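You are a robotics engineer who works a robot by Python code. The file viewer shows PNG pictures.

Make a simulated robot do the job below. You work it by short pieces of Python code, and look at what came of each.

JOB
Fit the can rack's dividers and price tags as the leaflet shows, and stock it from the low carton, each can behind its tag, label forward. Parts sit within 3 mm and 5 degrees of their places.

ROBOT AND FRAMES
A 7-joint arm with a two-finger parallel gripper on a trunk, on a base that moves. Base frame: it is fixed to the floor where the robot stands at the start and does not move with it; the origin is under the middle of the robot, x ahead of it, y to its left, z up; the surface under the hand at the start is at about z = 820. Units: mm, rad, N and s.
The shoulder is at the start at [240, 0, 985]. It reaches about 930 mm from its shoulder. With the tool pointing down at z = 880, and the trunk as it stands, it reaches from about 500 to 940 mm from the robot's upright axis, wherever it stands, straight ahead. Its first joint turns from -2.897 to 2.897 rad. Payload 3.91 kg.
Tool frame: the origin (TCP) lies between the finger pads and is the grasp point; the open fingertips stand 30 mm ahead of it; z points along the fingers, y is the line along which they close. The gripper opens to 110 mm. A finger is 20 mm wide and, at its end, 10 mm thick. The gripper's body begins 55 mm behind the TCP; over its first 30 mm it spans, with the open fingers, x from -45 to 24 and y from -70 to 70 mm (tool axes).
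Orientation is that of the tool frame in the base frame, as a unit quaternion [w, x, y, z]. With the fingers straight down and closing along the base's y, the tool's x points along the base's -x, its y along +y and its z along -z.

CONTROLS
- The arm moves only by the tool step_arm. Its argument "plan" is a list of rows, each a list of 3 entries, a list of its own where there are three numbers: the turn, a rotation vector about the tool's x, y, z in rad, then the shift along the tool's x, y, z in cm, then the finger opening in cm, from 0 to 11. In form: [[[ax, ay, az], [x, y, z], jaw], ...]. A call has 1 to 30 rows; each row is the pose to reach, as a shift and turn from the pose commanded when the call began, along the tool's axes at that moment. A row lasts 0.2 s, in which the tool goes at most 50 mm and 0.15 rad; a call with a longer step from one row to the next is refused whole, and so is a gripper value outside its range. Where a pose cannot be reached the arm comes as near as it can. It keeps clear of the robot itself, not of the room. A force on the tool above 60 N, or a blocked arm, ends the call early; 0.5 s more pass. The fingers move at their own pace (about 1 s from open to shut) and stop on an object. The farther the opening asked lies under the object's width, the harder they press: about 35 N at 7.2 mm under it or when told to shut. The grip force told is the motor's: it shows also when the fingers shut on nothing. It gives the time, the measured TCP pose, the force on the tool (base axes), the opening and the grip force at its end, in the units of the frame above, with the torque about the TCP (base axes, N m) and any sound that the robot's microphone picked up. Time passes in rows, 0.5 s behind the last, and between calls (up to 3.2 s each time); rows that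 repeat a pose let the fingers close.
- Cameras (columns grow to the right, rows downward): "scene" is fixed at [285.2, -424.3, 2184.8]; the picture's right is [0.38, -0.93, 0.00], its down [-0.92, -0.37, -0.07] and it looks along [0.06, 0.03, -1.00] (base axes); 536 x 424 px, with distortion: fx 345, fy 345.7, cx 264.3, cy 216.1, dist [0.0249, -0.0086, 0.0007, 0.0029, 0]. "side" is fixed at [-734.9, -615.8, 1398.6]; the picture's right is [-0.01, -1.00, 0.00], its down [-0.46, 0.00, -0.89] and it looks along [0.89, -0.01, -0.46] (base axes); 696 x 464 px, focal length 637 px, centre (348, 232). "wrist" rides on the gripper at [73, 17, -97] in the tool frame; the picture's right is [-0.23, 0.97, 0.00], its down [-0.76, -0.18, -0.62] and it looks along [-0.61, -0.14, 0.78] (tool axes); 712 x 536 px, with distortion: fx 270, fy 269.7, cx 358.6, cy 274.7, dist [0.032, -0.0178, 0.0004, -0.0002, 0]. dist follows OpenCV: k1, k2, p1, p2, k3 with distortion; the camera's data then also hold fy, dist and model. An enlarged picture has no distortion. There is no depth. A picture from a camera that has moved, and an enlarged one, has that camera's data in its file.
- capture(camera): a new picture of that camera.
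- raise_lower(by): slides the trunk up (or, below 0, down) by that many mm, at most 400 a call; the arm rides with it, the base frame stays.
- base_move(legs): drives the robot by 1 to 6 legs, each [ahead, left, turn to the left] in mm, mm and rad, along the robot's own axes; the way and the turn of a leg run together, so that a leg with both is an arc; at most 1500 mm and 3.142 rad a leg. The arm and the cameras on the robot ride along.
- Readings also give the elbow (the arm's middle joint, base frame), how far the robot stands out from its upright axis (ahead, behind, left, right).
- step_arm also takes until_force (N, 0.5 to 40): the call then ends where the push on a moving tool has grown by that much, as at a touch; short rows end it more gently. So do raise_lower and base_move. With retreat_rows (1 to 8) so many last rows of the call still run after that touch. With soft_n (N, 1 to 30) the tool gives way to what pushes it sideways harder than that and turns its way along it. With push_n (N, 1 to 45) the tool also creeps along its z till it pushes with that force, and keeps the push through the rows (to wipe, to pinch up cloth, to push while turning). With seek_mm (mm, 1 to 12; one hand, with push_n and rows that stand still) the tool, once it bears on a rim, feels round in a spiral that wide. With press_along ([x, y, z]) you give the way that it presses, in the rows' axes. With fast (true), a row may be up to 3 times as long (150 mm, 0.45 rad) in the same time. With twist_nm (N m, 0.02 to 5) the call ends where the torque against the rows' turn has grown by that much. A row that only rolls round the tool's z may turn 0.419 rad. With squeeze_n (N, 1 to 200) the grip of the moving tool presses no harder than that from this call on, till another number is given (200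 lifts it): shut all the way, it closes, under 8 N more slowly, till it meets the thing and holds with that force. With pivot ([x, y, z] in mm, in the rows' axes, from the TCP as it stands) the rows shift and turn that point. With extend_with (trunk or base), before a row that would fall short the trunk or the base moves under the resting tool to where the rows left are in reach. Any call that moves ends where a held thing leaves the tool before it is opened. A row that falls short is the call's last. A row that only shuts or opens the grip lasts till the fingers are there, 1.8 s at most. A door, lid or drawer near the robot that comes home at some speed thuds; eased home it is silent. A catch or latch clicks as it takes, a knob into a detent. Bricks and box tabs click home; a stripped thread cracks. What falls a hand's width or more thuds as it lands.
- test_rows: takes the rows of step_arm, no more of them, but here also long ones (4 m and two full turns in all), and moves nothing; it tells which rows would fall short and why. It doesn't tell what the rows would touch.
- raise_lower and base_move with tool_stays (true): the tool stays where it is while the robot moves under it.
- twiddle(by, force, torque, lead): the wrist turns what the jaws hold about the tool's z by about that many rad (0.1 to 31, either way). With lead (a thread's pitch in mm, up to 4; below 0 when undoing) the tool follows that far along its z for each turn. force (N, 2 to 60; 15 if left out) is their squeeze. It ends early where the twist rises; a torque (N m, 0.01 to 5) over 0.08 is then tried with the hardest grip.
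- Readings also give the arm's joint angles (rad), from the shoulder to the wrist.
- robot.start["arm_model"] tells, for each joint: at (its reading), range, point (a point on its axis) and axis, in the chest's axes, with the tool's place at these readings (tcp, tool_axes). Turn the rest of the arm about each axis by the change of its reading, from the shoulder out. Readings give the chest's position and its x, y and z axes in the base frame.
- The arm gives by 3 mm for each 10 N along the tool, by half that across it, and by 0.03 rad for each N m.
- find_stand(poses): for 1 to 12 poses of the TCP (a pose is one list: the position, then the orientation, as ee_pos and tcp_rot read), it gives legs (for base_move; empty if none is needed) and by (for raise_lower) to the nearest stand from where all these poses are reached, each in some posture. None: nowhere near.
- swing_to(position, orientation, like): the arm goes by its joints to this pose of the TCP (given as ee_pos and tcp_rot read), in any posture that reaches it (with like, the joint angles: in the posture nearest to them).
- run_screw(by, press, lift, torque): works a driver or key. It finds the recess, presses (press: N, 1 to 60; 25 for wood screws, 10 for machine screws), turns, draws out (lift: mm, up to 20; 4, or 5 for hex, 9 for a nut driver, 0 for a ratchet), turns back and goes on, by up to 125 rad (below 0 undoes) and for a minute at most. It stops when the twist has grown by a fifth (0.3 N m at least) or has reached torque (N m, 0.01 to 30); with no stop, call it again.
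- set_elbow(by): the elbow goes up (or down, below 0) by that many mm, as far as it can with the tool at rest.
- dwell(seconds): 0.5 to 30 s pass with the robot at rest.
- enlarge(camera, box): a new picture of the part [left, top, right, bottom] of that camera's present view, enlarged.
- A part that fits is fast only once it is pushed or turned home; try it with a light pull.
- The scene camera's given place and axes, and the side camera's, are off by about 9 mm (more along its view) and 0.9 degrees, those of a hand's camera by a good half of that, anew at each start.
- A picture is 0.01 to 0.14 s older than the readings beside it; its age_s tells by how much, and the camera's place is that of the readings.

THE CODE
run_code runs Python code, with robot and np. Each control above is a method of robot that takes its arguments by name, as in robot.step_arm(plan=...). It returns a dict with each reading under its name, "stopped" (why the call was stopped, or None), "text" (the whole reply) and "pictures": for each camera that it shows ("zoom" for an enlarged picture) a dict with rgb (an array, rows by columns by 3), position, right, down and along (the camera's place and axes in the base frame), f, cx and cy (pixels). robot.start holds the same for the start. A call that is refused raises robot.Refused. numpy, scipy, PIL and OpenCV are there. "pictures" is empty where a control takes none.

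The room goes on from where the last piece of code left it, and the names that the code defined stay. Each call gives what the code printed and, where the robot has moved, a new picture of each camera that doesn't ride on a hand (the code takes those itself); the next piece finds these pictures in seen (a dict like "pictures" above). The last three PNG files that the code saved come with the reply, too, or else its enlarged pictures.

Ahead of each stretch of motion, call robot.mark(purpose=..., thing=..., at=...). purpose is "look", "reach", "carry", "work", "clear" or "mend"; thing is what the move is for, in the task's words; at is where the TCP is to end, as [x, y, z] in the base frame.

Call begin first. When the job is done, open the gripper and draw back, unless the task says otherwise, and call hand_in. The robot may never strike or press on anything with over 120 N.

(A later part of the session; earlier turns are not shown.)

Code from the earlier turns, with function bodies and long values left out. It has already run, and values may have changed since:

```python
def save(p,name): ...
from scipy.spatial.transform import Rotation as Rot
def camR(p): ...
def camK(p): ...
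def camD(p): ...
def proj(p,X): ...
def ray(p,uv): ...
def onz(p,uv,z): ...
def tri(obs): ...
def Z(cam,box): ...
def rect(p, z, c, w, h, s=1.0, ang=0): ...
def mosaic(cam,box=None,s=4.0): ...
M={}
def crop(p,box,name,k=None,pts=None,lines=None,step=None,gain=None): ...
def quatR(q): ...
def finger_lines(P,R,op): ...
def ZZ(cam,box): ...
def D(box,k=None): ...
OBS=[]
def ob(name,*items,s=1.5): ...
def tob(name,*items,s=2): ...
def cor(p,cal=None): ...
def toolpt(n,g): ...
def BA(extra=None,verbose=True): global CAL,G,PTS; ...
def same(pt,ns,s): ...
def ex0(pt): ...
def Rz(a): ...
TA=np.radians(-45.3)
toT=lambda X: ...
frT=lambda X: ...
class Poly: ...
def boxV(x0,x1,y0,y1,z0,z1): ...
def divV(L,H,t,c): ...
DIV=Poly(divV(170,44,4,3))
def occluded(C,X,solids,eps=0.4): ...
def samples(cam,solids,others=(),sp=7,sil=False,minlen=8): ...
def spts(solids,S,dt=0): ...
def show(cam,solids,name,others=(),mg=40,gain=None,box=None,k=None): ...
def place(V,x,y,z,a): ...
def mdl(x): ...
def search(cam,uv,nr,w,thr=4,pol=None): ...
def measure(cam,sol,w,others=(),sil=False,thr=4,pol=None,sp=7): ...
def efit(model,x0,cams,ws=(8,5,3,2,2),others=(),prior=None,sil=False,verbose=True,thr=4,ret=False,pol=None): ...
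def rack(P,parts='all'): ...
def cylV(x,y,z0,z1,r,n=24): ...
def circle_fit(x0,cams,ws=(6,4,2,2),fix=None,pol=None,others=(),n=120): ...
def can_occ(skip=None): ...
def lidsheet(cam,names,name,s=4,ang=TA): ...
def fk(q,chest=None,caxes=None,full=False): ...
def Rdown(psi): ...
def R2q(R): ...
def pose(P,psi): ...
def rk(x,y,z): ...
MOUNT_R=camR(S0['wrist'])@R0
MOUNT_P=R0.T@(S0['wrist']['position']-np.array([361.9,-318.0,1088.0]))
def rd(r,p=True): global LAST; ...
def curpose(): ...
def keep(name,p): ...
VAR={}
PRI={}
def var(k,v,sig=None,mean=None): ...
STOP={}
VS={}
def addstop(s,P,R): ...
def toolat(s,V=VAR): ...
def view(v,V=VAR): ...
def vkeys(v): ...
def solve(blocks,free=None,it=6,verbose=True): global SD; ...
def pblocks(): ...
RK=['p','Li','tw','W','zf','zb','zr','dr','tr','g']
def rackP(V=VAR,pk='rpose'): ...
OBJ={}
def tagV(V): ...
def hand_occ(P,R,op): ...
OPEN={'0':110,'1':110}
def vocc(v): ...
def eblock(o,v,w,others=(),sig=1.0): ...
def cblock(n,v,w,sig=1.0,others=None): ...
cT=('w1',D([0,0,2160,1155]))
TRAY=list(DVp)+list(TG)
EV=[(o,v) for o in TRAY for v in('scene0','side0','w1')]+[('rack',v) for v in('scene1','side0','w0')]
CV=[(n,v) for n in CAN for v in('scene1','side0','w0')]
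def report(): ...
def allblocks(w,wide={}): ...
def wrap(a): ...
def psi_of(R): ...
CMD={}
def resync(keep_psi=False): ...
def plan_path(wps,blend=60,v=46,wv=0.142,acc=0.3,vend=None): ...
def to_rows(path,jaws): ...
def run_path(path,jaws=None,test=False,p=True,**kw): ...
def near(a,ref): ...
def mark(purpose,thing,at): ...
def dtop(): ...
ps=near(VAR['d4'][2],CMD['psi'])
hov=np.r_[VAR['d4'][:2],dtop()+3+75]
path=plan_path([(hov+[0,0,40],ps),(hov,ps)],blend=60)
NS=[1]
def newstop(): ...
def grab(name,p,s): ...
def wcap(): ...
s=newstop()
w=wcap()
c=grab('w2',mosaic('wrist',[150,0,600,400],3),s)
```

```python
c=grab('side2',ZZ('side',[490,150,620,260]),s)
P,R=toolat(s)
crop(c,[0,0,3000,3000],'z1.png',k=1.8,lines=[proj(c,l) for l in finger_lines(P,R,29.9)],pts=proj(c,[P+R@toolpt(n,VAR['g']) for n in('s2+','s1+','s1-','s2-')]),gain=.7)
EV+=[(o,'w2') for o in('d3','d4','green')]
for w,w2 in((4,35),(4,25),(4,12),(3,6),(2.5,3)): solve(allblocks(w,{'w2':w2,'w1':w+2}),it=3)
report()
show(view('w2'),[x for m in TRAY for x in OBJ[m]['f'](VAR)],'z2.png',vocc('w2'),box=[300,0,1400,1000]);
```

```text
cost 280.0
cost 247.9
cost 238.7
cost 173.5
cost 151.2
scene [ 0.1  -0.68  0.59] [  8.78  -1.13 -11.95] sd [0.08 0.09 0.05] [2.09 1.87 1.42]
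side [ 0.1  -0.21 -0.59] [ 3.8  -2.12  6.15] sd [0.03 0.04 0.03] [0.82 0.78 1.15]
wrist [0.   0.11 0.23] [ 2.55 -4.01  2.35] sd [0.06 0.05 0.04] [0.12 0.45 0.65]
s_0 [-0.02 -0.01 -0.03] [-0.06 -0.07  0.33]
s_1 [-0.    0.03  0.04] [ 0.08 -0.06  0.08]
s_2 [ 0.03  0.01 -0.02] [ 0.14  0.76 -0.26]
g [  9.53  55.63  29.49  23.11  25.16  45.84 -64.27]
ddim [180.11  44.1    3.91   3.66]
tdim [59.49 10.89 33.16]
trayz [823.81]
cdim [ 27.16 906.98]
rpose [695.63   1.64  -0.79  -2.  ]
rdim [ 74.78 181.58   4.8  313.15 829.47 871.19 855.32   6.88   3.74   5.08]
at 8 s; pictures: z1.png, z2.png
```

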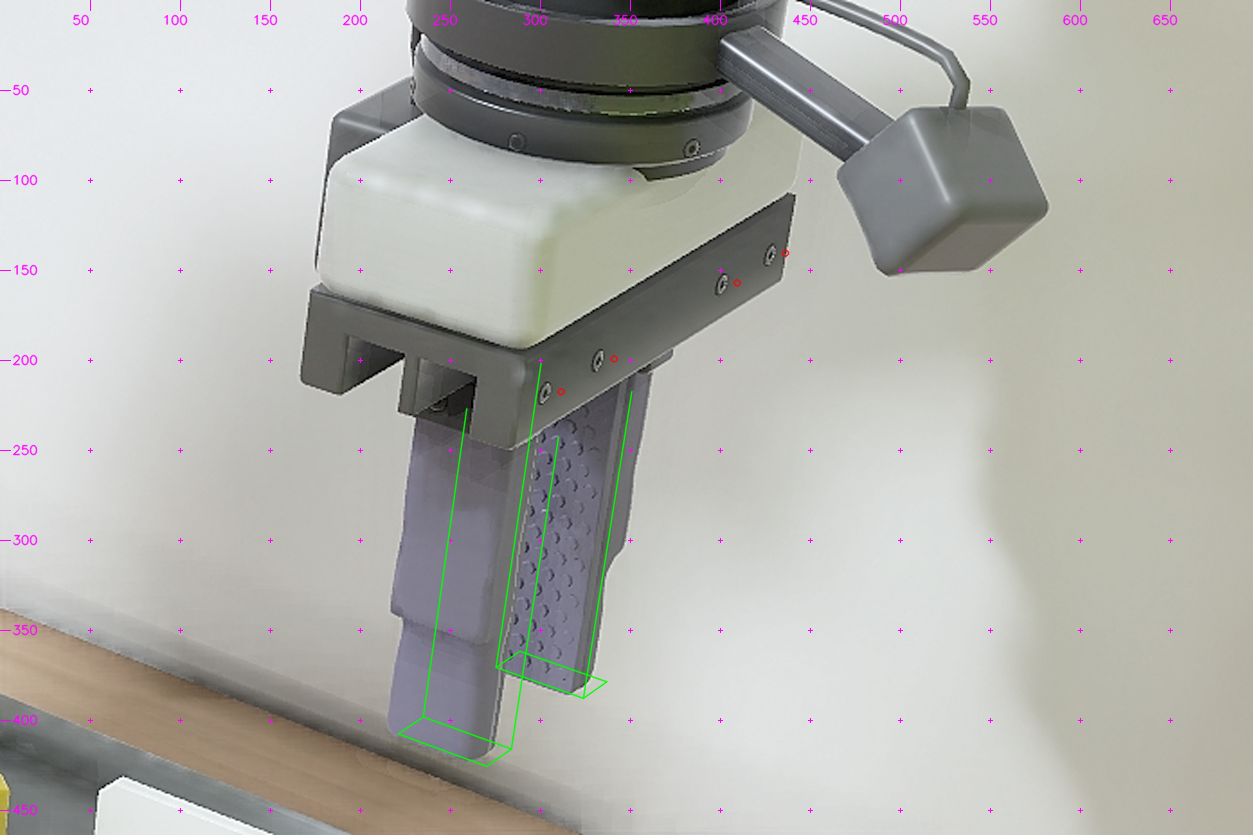

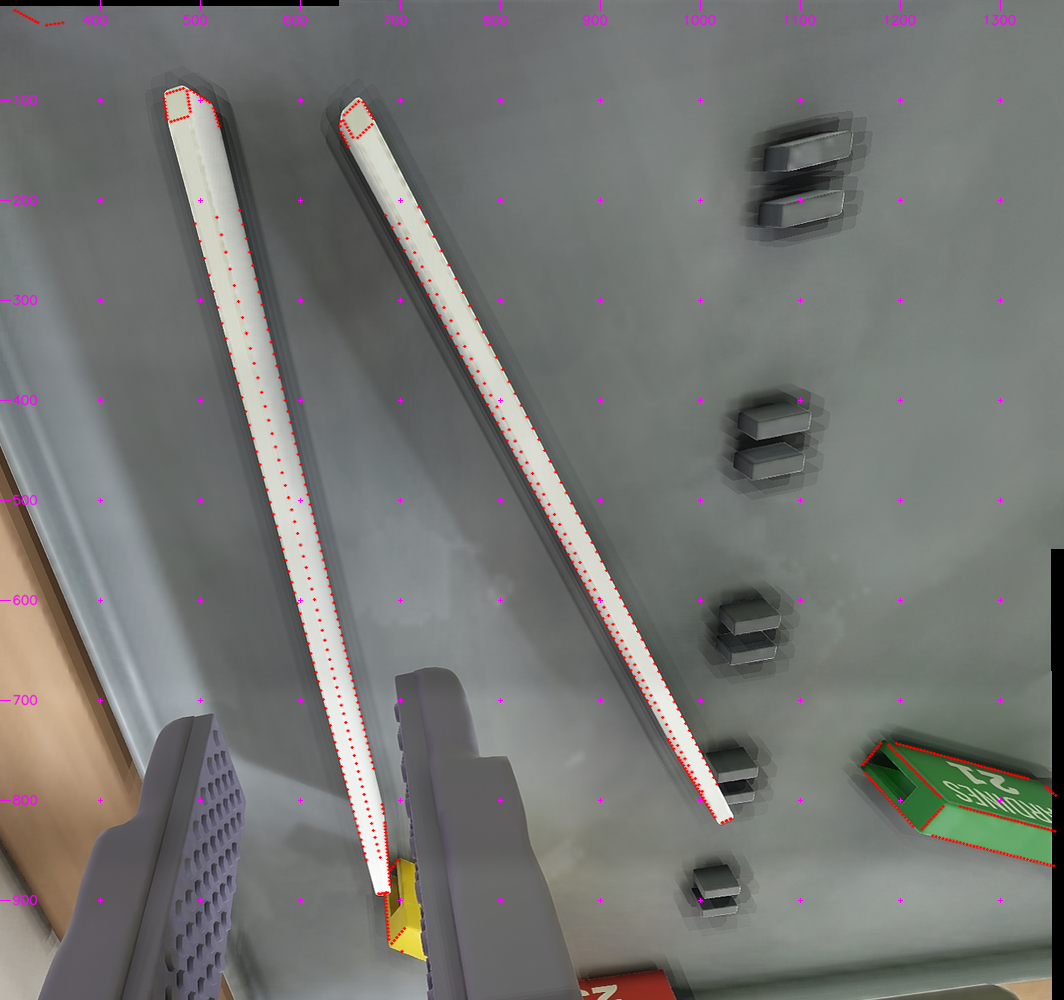

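```python
cU=('side2',D([0,0,696,464],1.8))
tob('s2+',(cU,545,393),s=1);tob('s1+',(cU,598,360),s=1);tob('s1-',(cU,722,285),s=1);tob('s2-',(cU,770,255),s=1)
OBS[:]=[o for o in OBS if not(o[0]=='gr2' and o[1]=='w1')]
for k in('s_0','s_1','s_2'): PRI[k][1][:]=[.002,.002,.002,1.2,1.2,1.2]
for w in(6,4,3,2.5): solve(allblocks(w),it=3)
report()
for k in('s_0','s_1','s_2'): print(k,toT(VAR[k][3:]),SD[k][3:])
for ks,f,c in pblocks()[:-1]:
    r=f(VAR)
    if np.abs(r).max()>1.7: print(ks,r)
for v in('scene0','side0','w1','w2'):
  for o in('d1','d3','d4'):
    if (o,v) not in EV: continue
    c=view(v);c['occ']=vocc(v)
    m=lambda x:[(DIV,place(divV(x[3],*VAR['ddim'][1:]),x[0],x[1],VAR['trayz'][0],x[2]))]
    x=efit(m,np.r_[VAR[o],VAR['ddim'][0]],[c],ws=(8,4,2),sil=True,pol=[1,1,1],prior=[5,5,.1,5],others=[s for m_ in TRAY if m_!=o for s in OBJ[m_]['f'](VAR)]);print(v,o,toT([*(x[:2]-VAR[o][:2]),0]),np.degrees(x[2]-VAR[o][2]),x[3])
```

```text
cost 346.5
cost 211.3
cost 125.1
cost 104.6
scene [ 0.13 -0.69  0.6 ] [ 8.1  -1.61 -9.92] sd [0.08 0.09 0.07] [2.06 1.93 2.03]
side [ 0.08 -0.2  -0.58] [ 3.25 -2.4   8.54] sd [0.03 0.06 0.04] [1.28 0.93 1.71]
wrist [0.02 0.09 0.23] [ 2.48 -4.17  2.48] sd [0.07 0.07 0.05] [0.14 0.47 0.7 ]
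s_0 [-0.03 -0.01 -0.03] [-0.22  0.12  0.48]
s_1 [-0.01  0.03  0.04] [0.71 0.46 0.24]
s_2 [ 0.04  0.02 -0.02] [ 0.65  2.36 -0.14]
g [  9.53  55.61  29.57  23.23  25.12  45.77 -64.12]
ddim [179.67  43.99   3.89   3.66]
tdim [59.38 10.85 33.14]
trayz [824.62]
cdim [ 27.1  907.55]
rpose [694.49   1.16  -0.79  -1.3 ]
rdim [ 74.62 181.17   4.78 312.73 829.52 871.2  855.35   6.89   3.73   5.07]
s_0 [-0.24 -0.07  0.48] [0.73 0.72 0.68]
s_1 [0.18 0.83 0.24] [0.74 0.7  0.67]
s_2 [-1.22  2.12 -0.14] [0.75 0.83 0.69]
['wrist', 's_0', 'p_riserL'] [-0.46  2.29]
['scene', 'p_pu1'] [-1.78 -0.18]
['wrist', 's_1', 'p_pu1'] [-2.08  1.15]
n [80] med 0.15 scene0 d1 [0.19 1.15 0.  ] 0.01089403119238424 178.62959727190523
n [82] med 0.17 scene0 d3 [0.01 0.11 0.  ] 0.024460059678592827 179.71553607025336
n [83] med 0.06 scene0 d4 [-0.03 -0.17  0.  ] -0.051648162211265065 179.29826156688253
n [166] med 0.13 side0 d1 [-0.01 -0.02  0.  ] 0.007330834869982966 179.4674992491043
n [159] med 0.13 side0 d3 [-0.04  0.14  0.  ] -0.012075564977714446 179.50448862234518
n [107] med 0.04 side0 d4 [0.03 0.03 0.  ] -0.012234671610840716 179.74835856131114
n [140] med 0.21 w1 d1 [-0.01 -0.1   0.  ] 0.029877879675671702 179.85699669846295
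n [58] med 0.03 w1 d3 [-0.01 -0.15  0.  ] 0.0024769721334281718 179.59995073973698
n [] med 0.0 w1 d4 [0. 0. 0.] 0.0 179.6688116216258
n [146] med 0.11 w2 d3 [ 0.08 -0.18  0.  ] -0.007317300825399499 180.34678542237322
n [147] med 0.13 w2 d4 [ 0.   -0.04  0.  ] 0.00031452105678269194 180.3158694088424
at 8 s; pictures: none, as the robot has not moved
```

```python
def offs(s):
    P,R=toolat(s);return P-CMD['P'],wrap(psi_of(R)-CMD['psi'])
dP,dps=offs('2');print(toT(dP),np.degrees(dps))
tg=np.r_[VAR['d4'][:2],dtop()+3];ps=near(VAR['d4'][2],CMD['psi'])-dps
mark('reach','divider',tg)
path=plan_path([(tg-dP+[0,0,45],ps),(tg-dP,ps)],blend=15,v=25)
run_path(path,np.interp(np.arange(len(path)),[0,2],[24,18]))
s=newstop();w=wcap()
c=grab('w3',mosaic('wrist',[230,0,467,330],3),s);c2=grab('side3',ZZ('side',[470,210,620,320]),s)
VAR['s_3'][3:]=CMD['P']+dP-STOP['3'][0]
show(view('w3'),OBJ['d4']['f'](VAR),'z1.png',vocc('w3'),box=[0,0,3000,3000]);crop(c2,[0,0,900,900],'z2.png',k=1.6);
```

```text
[-1.02  0.39  2.16] -0.05919647080969586
t 10.2 stop None T [ 766.82 -545.13  873.2 ] psiT -89.27 tilt [0. 0.] F_T [ 0.43 -0.42  0.6 ] tq_T [-0.04  0.03  0.  ] open 17.9 grip 0.0 
   q [0.16 1.63 1.76 1.03 1.42 1.44 0.39] elbowT [ 595.04 -230.66 1118.  ] chestT [ 144.85 -140.95 1102.8 ] {}
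   err_T [ 0.83 -0.31  3.75] dpsi -0.18
    ["joints allow a turn about the tool's z of: [2.618, -3.491]"]
   cam-ee_T [ 1.4  -1.25 -0.34] drot [-0.04  0.01 -0.05] fk-ee_T [ 0.31  1.02 -1.88]
at 10 s; pictures: scene, side, z1.png, z2.png
```

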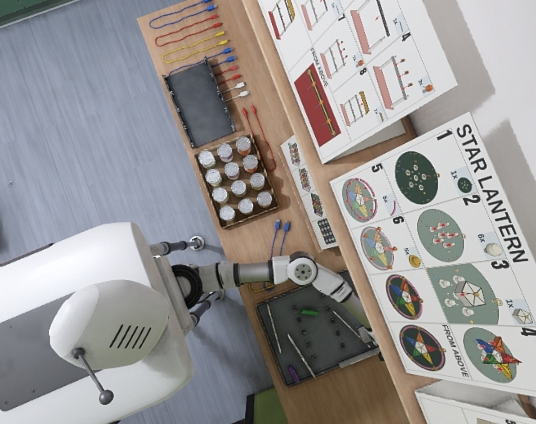

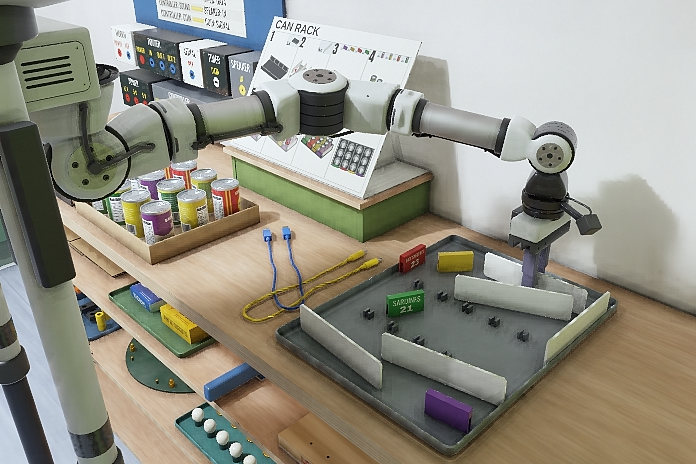

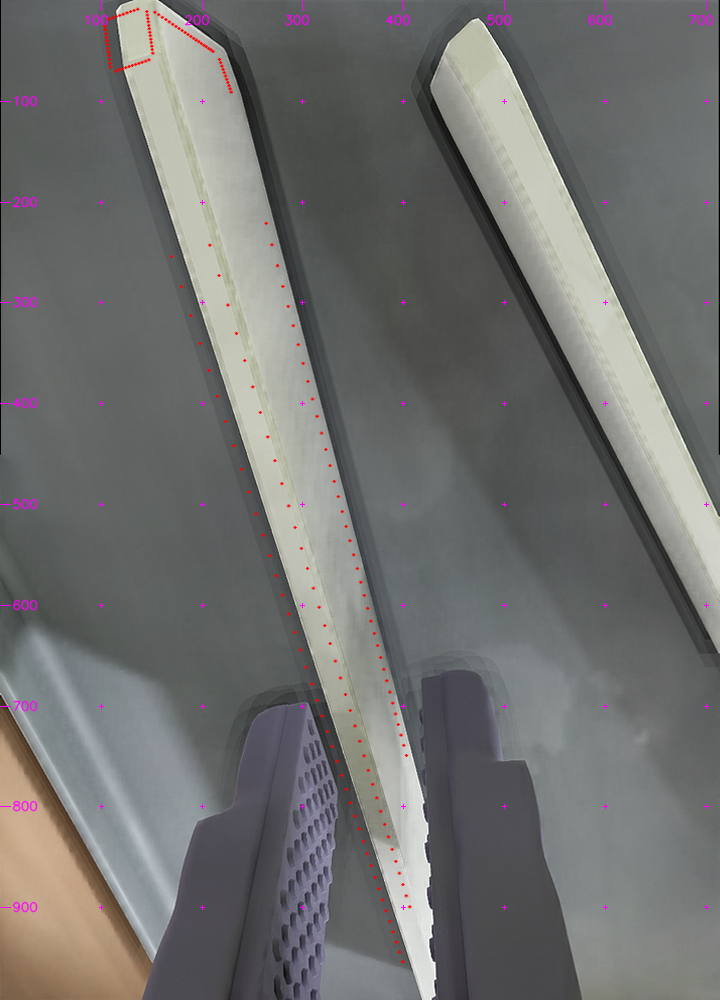

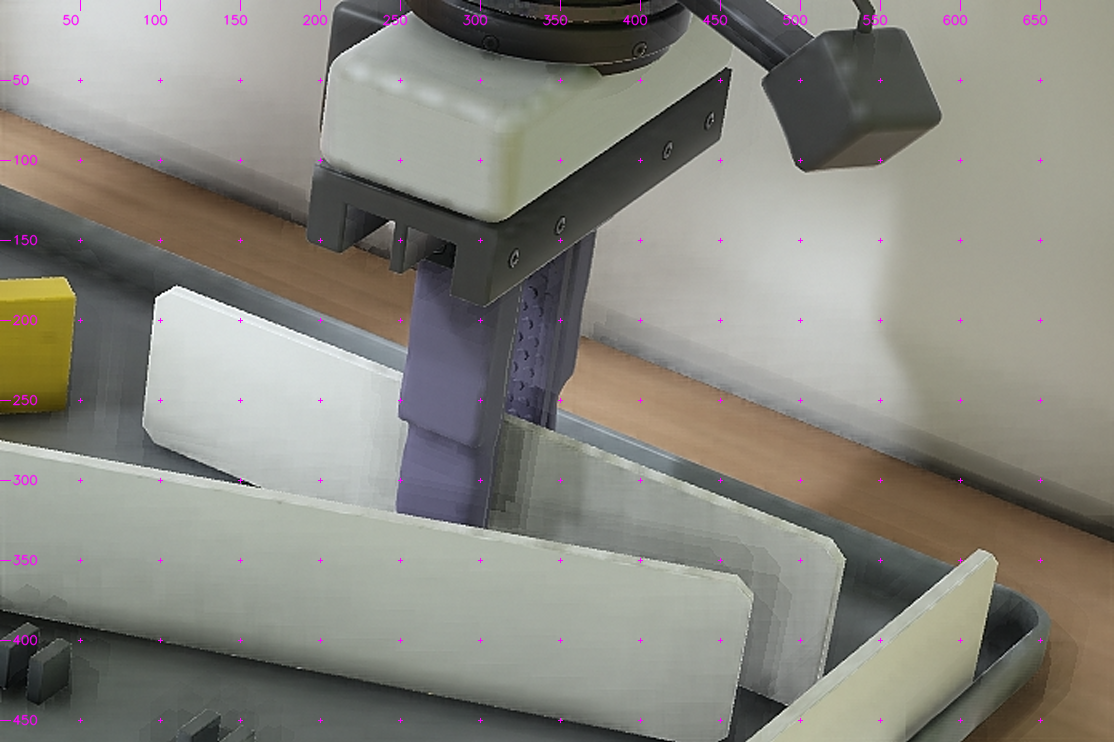

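```python
cV=('side3',D([0,0,696,464],1.6))
tob('s2+',(cV,514,259),s=1);tob('s1+',(cV,560,224),s=1);tob('s1-',(cV,668,150),s=1);tob('s2-',(cV,710,119),s=1)
PRI['s_3'][1][:]=[.002,.002,.002,1.2,1.2,1.2]
EV+=[('d4','w3'),('d3','w3')]
for w,w2 in((3,16),(3,8),(2.5,4),(2.5,3)): solve(allblocks(w,{'w3':w2}),it=3)
report()
for k in('s_0','s_1','s_2','s_3'): print(k,toT(VAR[k][3:]),SD[k][3:])
P,R=toolat('3');print('div in tool',R.T@(np.r_[VAR['d4'][:2],dtop()]-P),np.degrees(wrap(VAR['d4'][2]-psi_of(R))),'true-cmd',toT(P-CMD['P']))
show(view('w3'),OBJ['d4']['f'](VAR)+OBJ['d3']['f'](VAR),'z1.png',vocc('w3'),box=[0,0,3000,3000]);
```

```text
cost 138.1
cost 127.4
cost 110.9
cost 110.2
scene [ 0.13 -0.69  0.61] [  8.15  -1.55 -10.43] sd [0.08 0.09 0.07] [2.06 1.92 1.94]
side [ 0.08 -0.19 -0.57] [ 3.61 -2.51  8.23] sd [0.03 0.06 0.03] [1.17 0.89 1.59]
wrist [0.01 0.09 0.23] [ 2.51 -4.16  2.54] sd [0.07 0.06 0.05] [0.13 0.46 0.69]
s_0 [-0.03 -0.02 -0.02] [-0.26  0.01  0.75]
s_1 [-0.02  0.03  0.05] [0.61 0.25 0.49]
s_2 [ 0.03  0.02 -0.01] [0.63 2.01 0.09]
s_3 [-0.    0.01 -0.04] [ 0.15  0.9  -0.84]
g [  9.53  55.59  29.6   23.17  25.13  45.79 -64.07]
ddim [179.84  44.     3.9    3.81]
tdim [59.39 10.84 33.15]
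trayz [824.75]
cdim [ 27.1 907.7]
rpose [694.57   1.19  -0.79  -1.17]
rdim [ 74.65 181.23   4.78 312.74 829.54 871.22 855.35   6.9    3.73   5.07]
s_0 [-0.19 -0.18  0.75] [0.71 0.71 0.62]
s_1 [0.25 0.61 0.49] [0.68 0.66 0.6 ]
s_2 [-0.99  1.86  0.09] [0.64 0.68 0.6 ]
s_3 [-0.53  0.74 -0.84] [0.63 0.68 0.63]
div in tool [0.16 1.07 3.62] 0.15483019584991137 true-cmd [0.3  0.42 2.91]
at 10 s; pictures: z1.png
```

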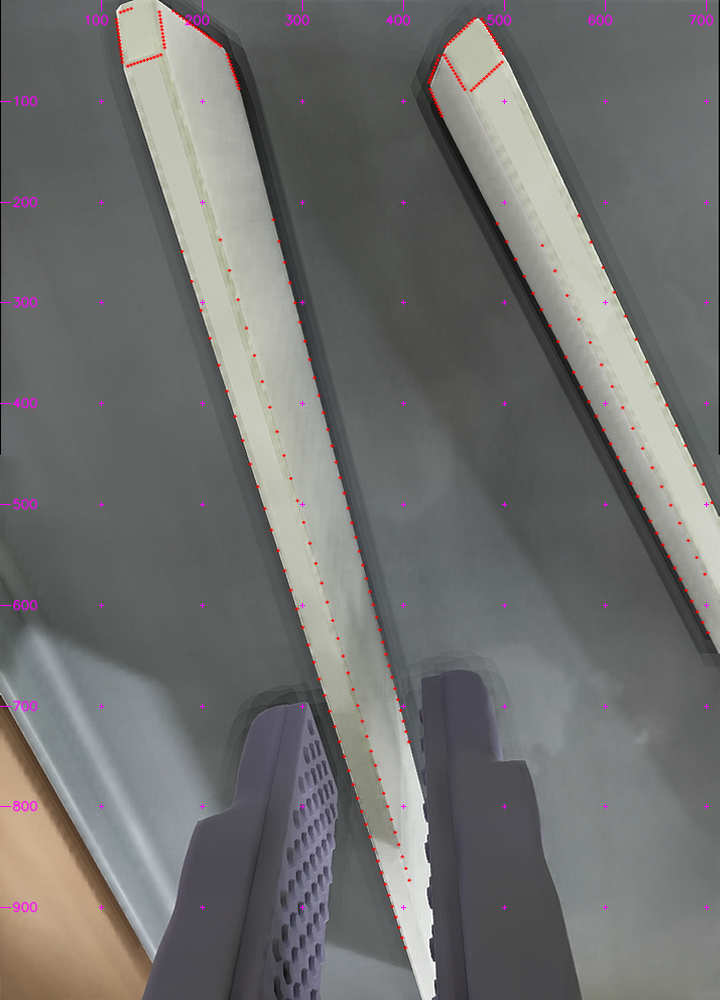

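```python
dP=toolat('3')[0]-CMD['P']
p1=CMD['P']+Rdown(CMD['psi'])@[3,1.0,0]
mark('reach','divider',p1+dP)
path=np.array([np.r_[p1,CMD['psi']]]*3)
run_path(path,[14,0,0])
s=newstop();w=wcap()
c=grab('w4',mosaic('wrist',[230,0,467,330],3),s)
crop(c,[0,0,3000,3000],'z1.png')
def slot(i,z,V=VAR): 
    P=rackP(V);return np.array([P['x'],P['y'],0])+Rz(P['a'])@[0,(i-2)*P['p'],z]
psr=near(VAR['rpose'][2],CMD['psi']+1.5)
p0=CMD['P'].copy();ps0=CMD['psi']
hov=slot(0,870+20+47.6)-dP
wps=[(p0+[0,0,115],ps0),(frT([600,-140,1005]),ps0+0.55*(psr-ps0)),(np.r_[hov[:2],1000],psr),(hov,psr)]
path=plan_path(wps,blend=[55,250,55,0,0]);print(len(path))
run_path(path,0,test=True);print(np.c_[toT(path[:,:3]),np.degrees(path[:,3]-TA)])
```

```text
t 11.1 stop None T [ 764.93 -548.04  872.6 ] psiT -89.27 tilt [0. 0.] F_T [-0.35 -0.21  0.4 ] tq_T [0.03 0.01 0.02] open 3.1 grip 34.3 
   q [0.17 1.63 1.76 1.03 1.42 1.44 0.39] elbowT [ 595.54 -230.3  1115.8 ] chestT [ 144.85 -140.95 1102.8 ] {'mean force': [0.28, -0.45, 0.12]}
   err_T [-0.11 -0.21  3.15] dpsi -0.18
    ['mean force: [0.28, -0.45, 0.12]', "joints allow a turn about the tool's z of: [2.618, -3.316]"]
   cam-ee_T [ 1.47  0.9  -0.57] drot [-0.01  0.05 -0.12] fk-ee_T [ 0.52  1.46 -2.15]
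27
27 rows: every row is in reach
[[ 765.04 -547.84  879.54  -89.09]
 [ 765.04 -547.84  903.09  -89.09]
 [ 764.82 -547.29  940.07  -89.02]
 [ 756.9  -527.72  977.86  -86.67]
 [ 740.69 -487.66  987.48  -81.84]
 [ 723.88 -446.12  989.57  -76.85]
 [ 707.07 -404.59  991.67  -71.85]
 [ 690.27 -363.06  993.76  -66.85]
 [ 673.58 -321.47  995.81  -61.87]
 [ 657.53 -279.62  997.6   -57.03]
 [ 642.19 -237.5   999.13  -52.33]
 [ 627.56 -195.12 1000.38  -47.78]
 [ 613.59 -152.51 1001.38  -43.36]
 [ 600.27 -109.68 1002.14  -39.07]
 [ 587.6   -66.66 1002.64  -34.92]
 [ 575.53  -23.46 1002.92  -30.89]
 [ 564.06   19.91 1002.98  -26.99]
 [ 553.16   63.42 1002.82  -23.21]
 [ 542.83  107.06 1002.45  -19.54]
 [ 532.72  150.76 1002.    -15.92]
 [ 522.61  194.46 1001.55  -12.3 ]
 [ 512.49  238.16 1001.1    -8.68]
 [ 502.38  281.86 1000.65   -5.06]
 [ 492.59  324.17  992.29   -1.56]
 [ 488.28  342.81  964.13   -0.01]
 [ 487.81  344.82  942.76    0.15]
 [ 487.81  344.82  934.69    0.15]]
at 11 s; pictures: scene, side, z1.png
```

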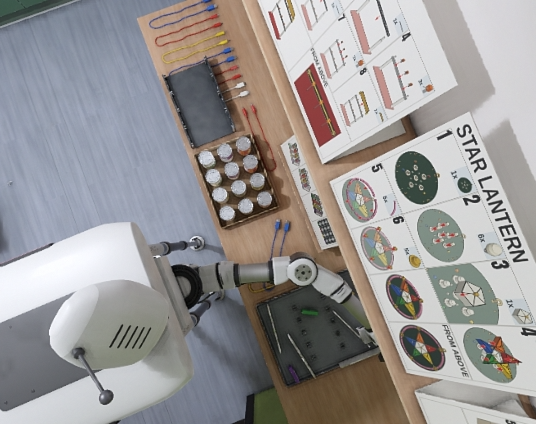

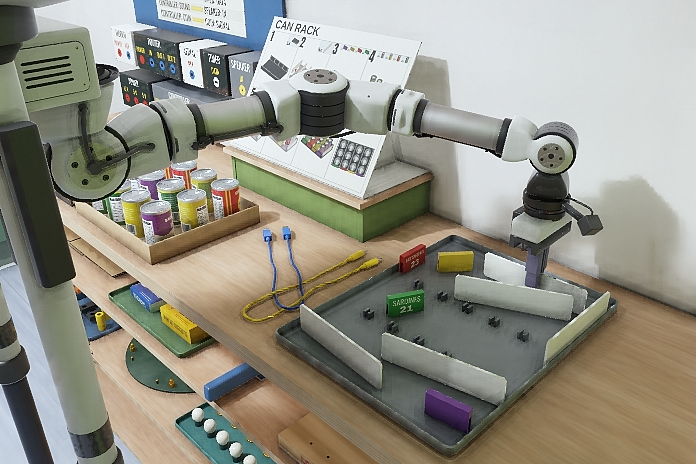

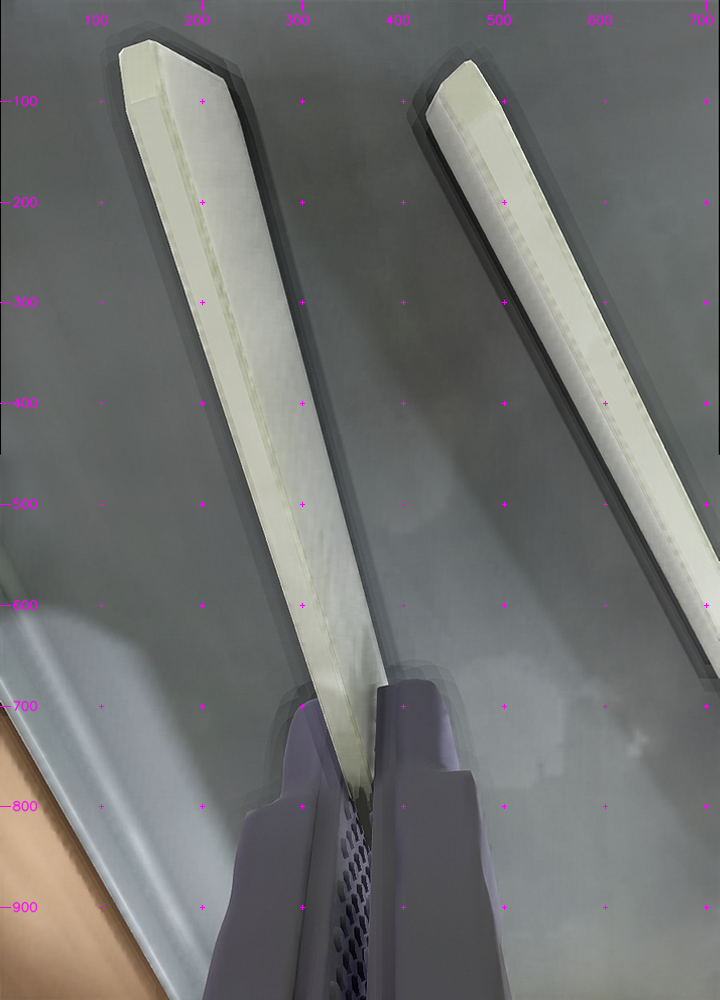

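```python
mark('carry','divider',slot(0,828.4+47.6))
run_path(path,0)
s=newstop();w=wcap();save(w,'w.png');PRI['s_'+s][1][:]=[.002,.002,.002,1.2,1.2,1.2]
c=grab('w5',mosaic('wrist',[0,0,712,400],4),s)
show(c,OBJ['rack']['f'](VAR),'z1.png',vocc('w5'),box=[0,0,4000,4000],gain=.7);print(c['rgb'].shape)
```

```text
t 17.0 stop None T [486.89 343.73 937.1 ] psiT 0.12 tilt [0. 0.] F_T [-0.43  1.55 -0.6 ] tq_T [-0.01 -0.01  0.01] open 3.1 grip 35.8 
   q [-1.92  1.68  1.57  1.64  1.46  1.56  0.29] elbowT [ 151.51  206.71 1142.9 ] chestT [ 144.99 -140.95 1102.3 ] {}
   err_T [-0.92 -1.09  2.41] dpsi -0.03
    ["joints allow a turn about the tool's z of: [2.618, -3.316]"]
   cam-ee_T [ 0.87 -0.33  1.45] drot [0.04 0.01 0.04] fk-ee_T [-0.93  1.   -0.63]
(1746, 3172, 3)
at 17 s; pictures: scene, side, w.png, z1.png
```

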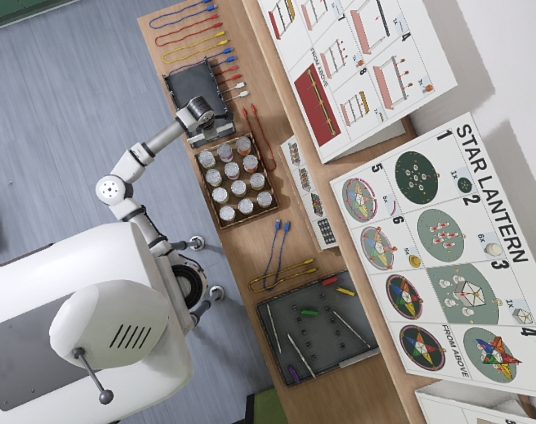

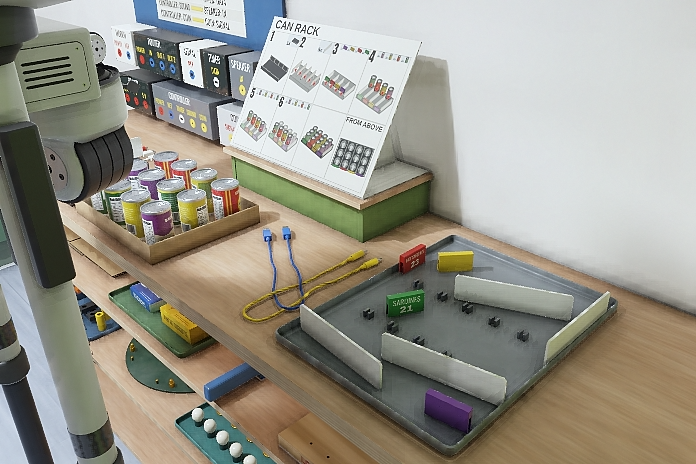

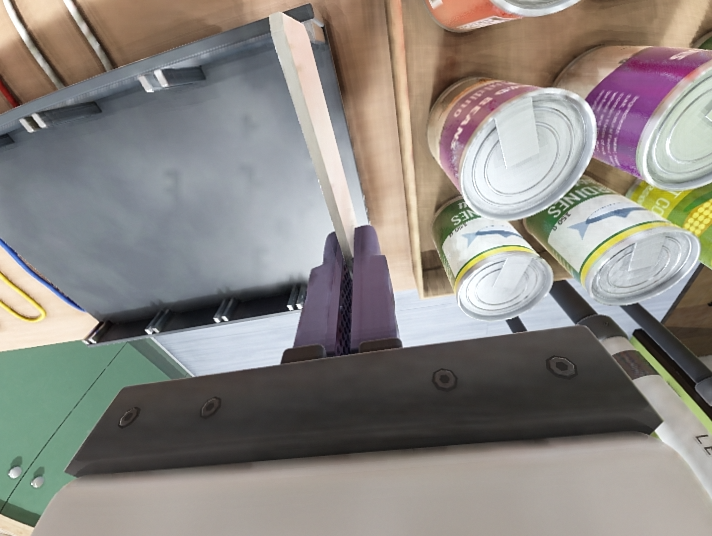

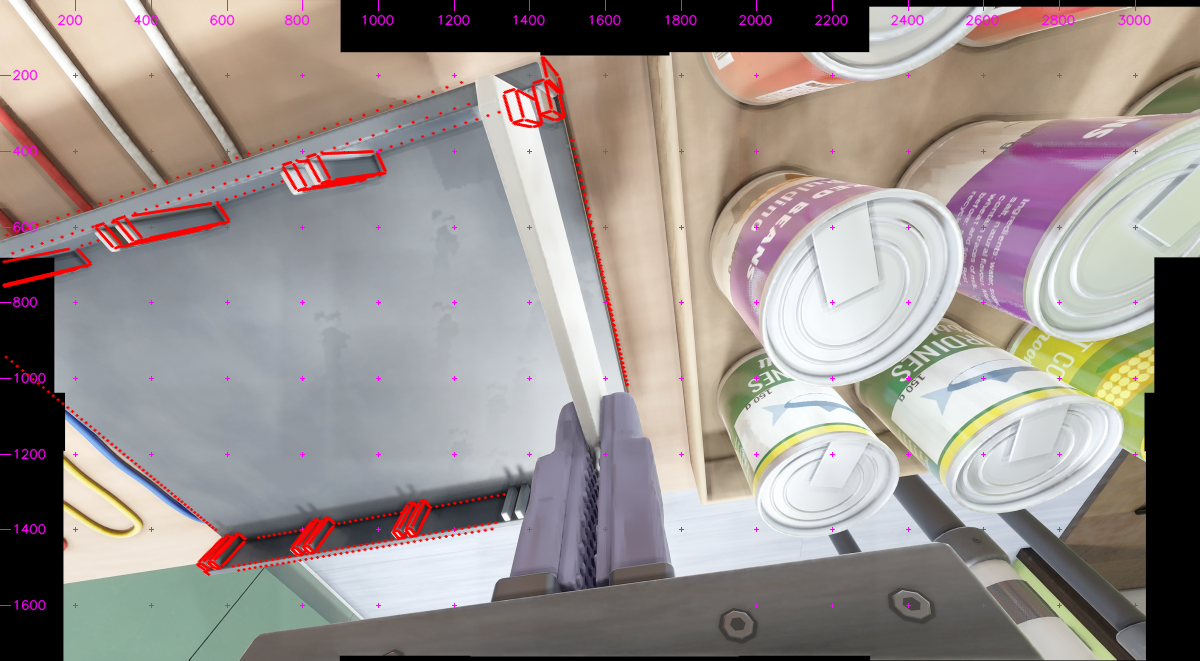

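```python
crop(c,[220,300,1100,720],'z1.png',gain=.8);crop(c,[1150,120,1600,420],'z2.png',gain=1);crop(c,[480,1230,1450,1560],'z3.png',gain=.6);
```

```text
at 17 s; pictures: z1.png, z2.png, z3.png
```

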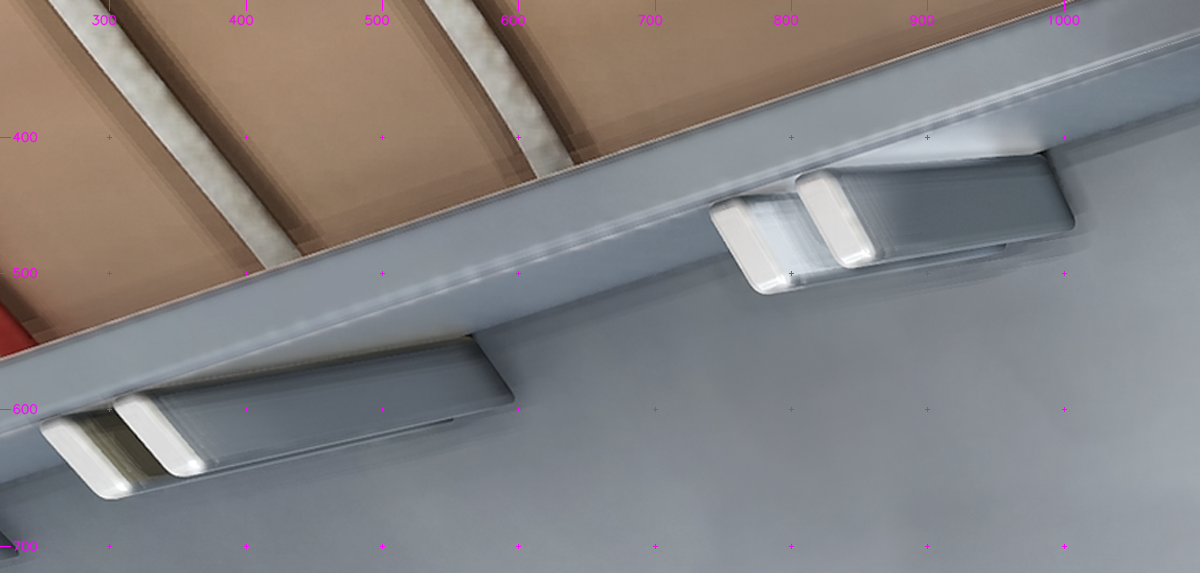

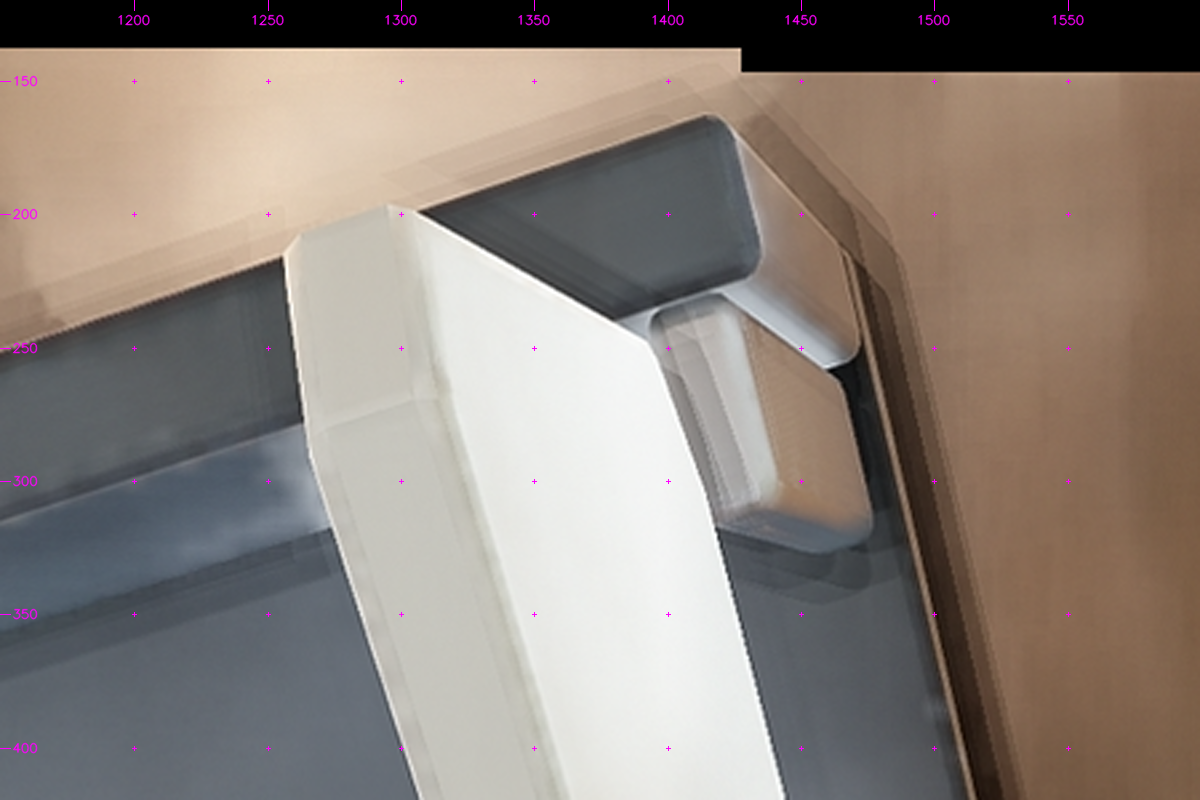

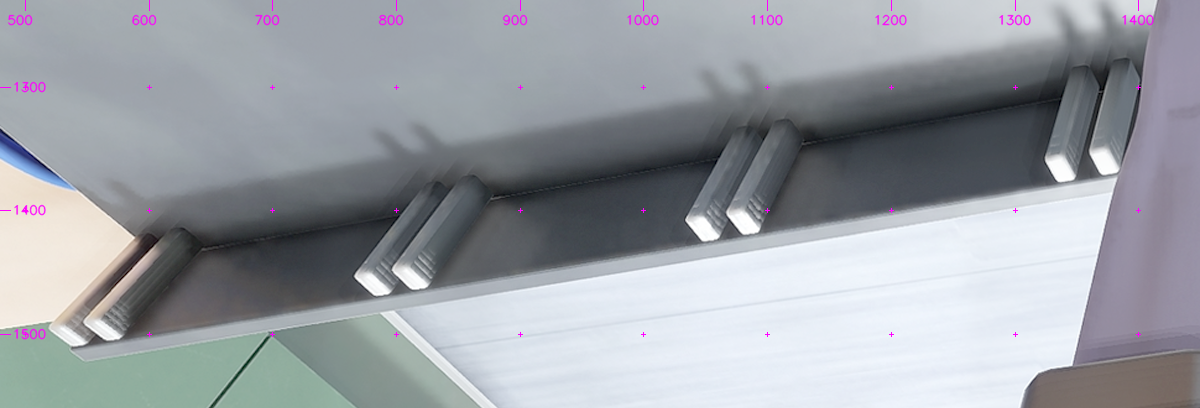

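```python
RK.append('dz');v=np.r_[VAR['rdim'],0.5];m_,s_=PRI['rdim'];var('rdim',v,np.r_[s_,1.5],np.r_[m_,0.5]);PRI['rdim'][0][1]=181
def held_div(V,key,s):
    h=V[key];P,R=toolat(s,V);Vv=divV(*V['ddim'])*[1,-1,-1]+[0,0,V['ddim'][1]]   # top edge at z=0, tool z down
    return [(DIV,(Vv@Rot.from_rotvec(h[3:]).as_matrix().T+h[:3])@R.T+P)]
var('h1',[-2.9,0,3.4,0,0,0],[1,.3,.7,.005,.005,.005])
for s_ in('4','5'): OBJ['held'+s_]=dict(keys=['h1','ddim','s_'+s_],f=lambda V,s_=s_:held_div(V,'h1',s_),sil=True,pol=[1,1,1])
PRI['s_4'][1][:]=[.002,.002,.002,1.2,1.2,1.2]
EXOCC={'w5':lambda o:[] if o.startswith('held') else OBJ['held5']['f'](VAR)}
def eblock(o,v,w,others=(),sig=1.0):
    O=OBJ[o];cam=view(v);d=measure(cam,O['f'](VAR),w,list(others)+vocc(v)+(EXOCC[v](o) if v in EXOCC else []),O['sil'],4,O['pol'],sp=9)
    if d is None: return None
    _,S,q,nr,wt=d;k=1/np.sqrt(max(1,len(S)/O.get('nmax',40)))/sig
    return (list(set(vkeys(v)+O['keys'])),lambda V:np.sum((proj(view(v,V),spts(O['f'](V),S))-q)*nr,1)*wt*k,max(.7,w/4)*k)
OBJ['rack']['nmax']=120
def allblocks(w,wide={}):
    B=pblocks()
    for o,v in EV:
        oth=can_occ() if o=='rack' else [] if o not in TRAY else [s for m in TRAY if m!=o for s in OBJ[m]['f'](VAR)]
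        B.append(eblock(o,v,wide.get(v,w),oth,sig=1.5))
    B+=[cblock(n,v,wide.get(v,w),sig=2) for n,v in CV]
    return [b for b in B if b is not None]
EV+=[('rack','w5'),('held5','w5'),('held4','w4'),('d3','w4')];CV+=[(n,'w5') for n in('P2','G1','G2')]
for w,w2 in((2.5,12),(2.5,8),(2.5,5),(2.5,3)): solve(allblocks(w,{'w5':w2,'w4':w2}),it=3)
report();print('h1',VAR['h1'][:3],np.degrees(VAR['h1'][3:]),SD['h1'])
c=view('w5');sol=OBJ['rack']['f'](VAR)+OBJ['held5']['f'](VAR)
show(c,sol,'z1.png',box=[220,300,1100,720]);show(c,sol,'z2.png',box=[1150,120,1600,420]);show(c,sol,'z3.png',box=[480,1230,1450,1560],gain=.6)
def rel(sol):
    P=rackP();Vv=(sol[0][1]-[P['x'],P['y'],0])@Rz(P['a']);return Vv
Vv=rel(OBJ['held5']['f'](VAR));print(Vv[:8]/2+Vv[8:]/2,-2*VAR['rdim'][0])
```

```text
cost 690.3
cost 387.4
cost 249.9
cost 191.2
scene [ 0.12 -0.7   0.62] [  7.72  -1.24 -10.85] sd [0.07 0.08 0.05] [1.89 1.75 1.57]
side [ 0.08 -0.16 -0.57] [ 4.17 -2.42  7.83] sd [0.02 0.05 0.03] [1.03 0.82 1.32]
wrist [0.01 0.09 0.21] [ 2.52 -4.1   2.48] sd [0.06 0.05 0.05] [0.12 0.42 0.59]
s_0 [-0.05 -0.02 -0.02] [-0.47  0.11  0.8 ]
s_1 [-0.02  0.03  0.08] [0.27 0.08 0.54]
s_2 [0.03 0.02 0.01] [0.46 1.84 0.1 ]
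s_3 [-0.01 -0.   -0.02] [-0.02  0.74 -0.83]
s_4 [-0.    0.01 -0.02] [ 0.89  0.45 -0.18]
s_5 [-0.1   0.11 -0.09] [ 0.24 -0.06  0.03]
g [  9.52  55.6   29.54  23.13  25.14  45.82 -64.13]
ddim [179.9   44.     3.9    3.88]
tdim [59.39 10.85 33.13]
trayz [824.83]
cdim [ 27.12 907.78]
rpose [694.85   1.76  -0.79  -1.29]
rdim [ 75.05 181.14   4.69 311.8  829.87 871.22 855.     6.95   3.72   4.89   0.25]
h1 [-2.38  0.07  3.47] [0.01 0.04 0.04] [0.35 0.18 0.62 0.   0.   0.  ]
[[ -89.11 -151.27  889.61]
 [  83.02 -151.63  889.71]
 [  86.9  -151.63  893.6 ]
 [  86.88 -151.54  929.83]
 [  82.99 -151.52  933.71]
 [ -89.14 -151.17  933.62]
 [ -93.02 -151.17  929.73]
 [ -93.   -151.25  893.5 ]] -150.09606390815046
at 17 s; pictures: z1.png, z2.png, z3.png
```

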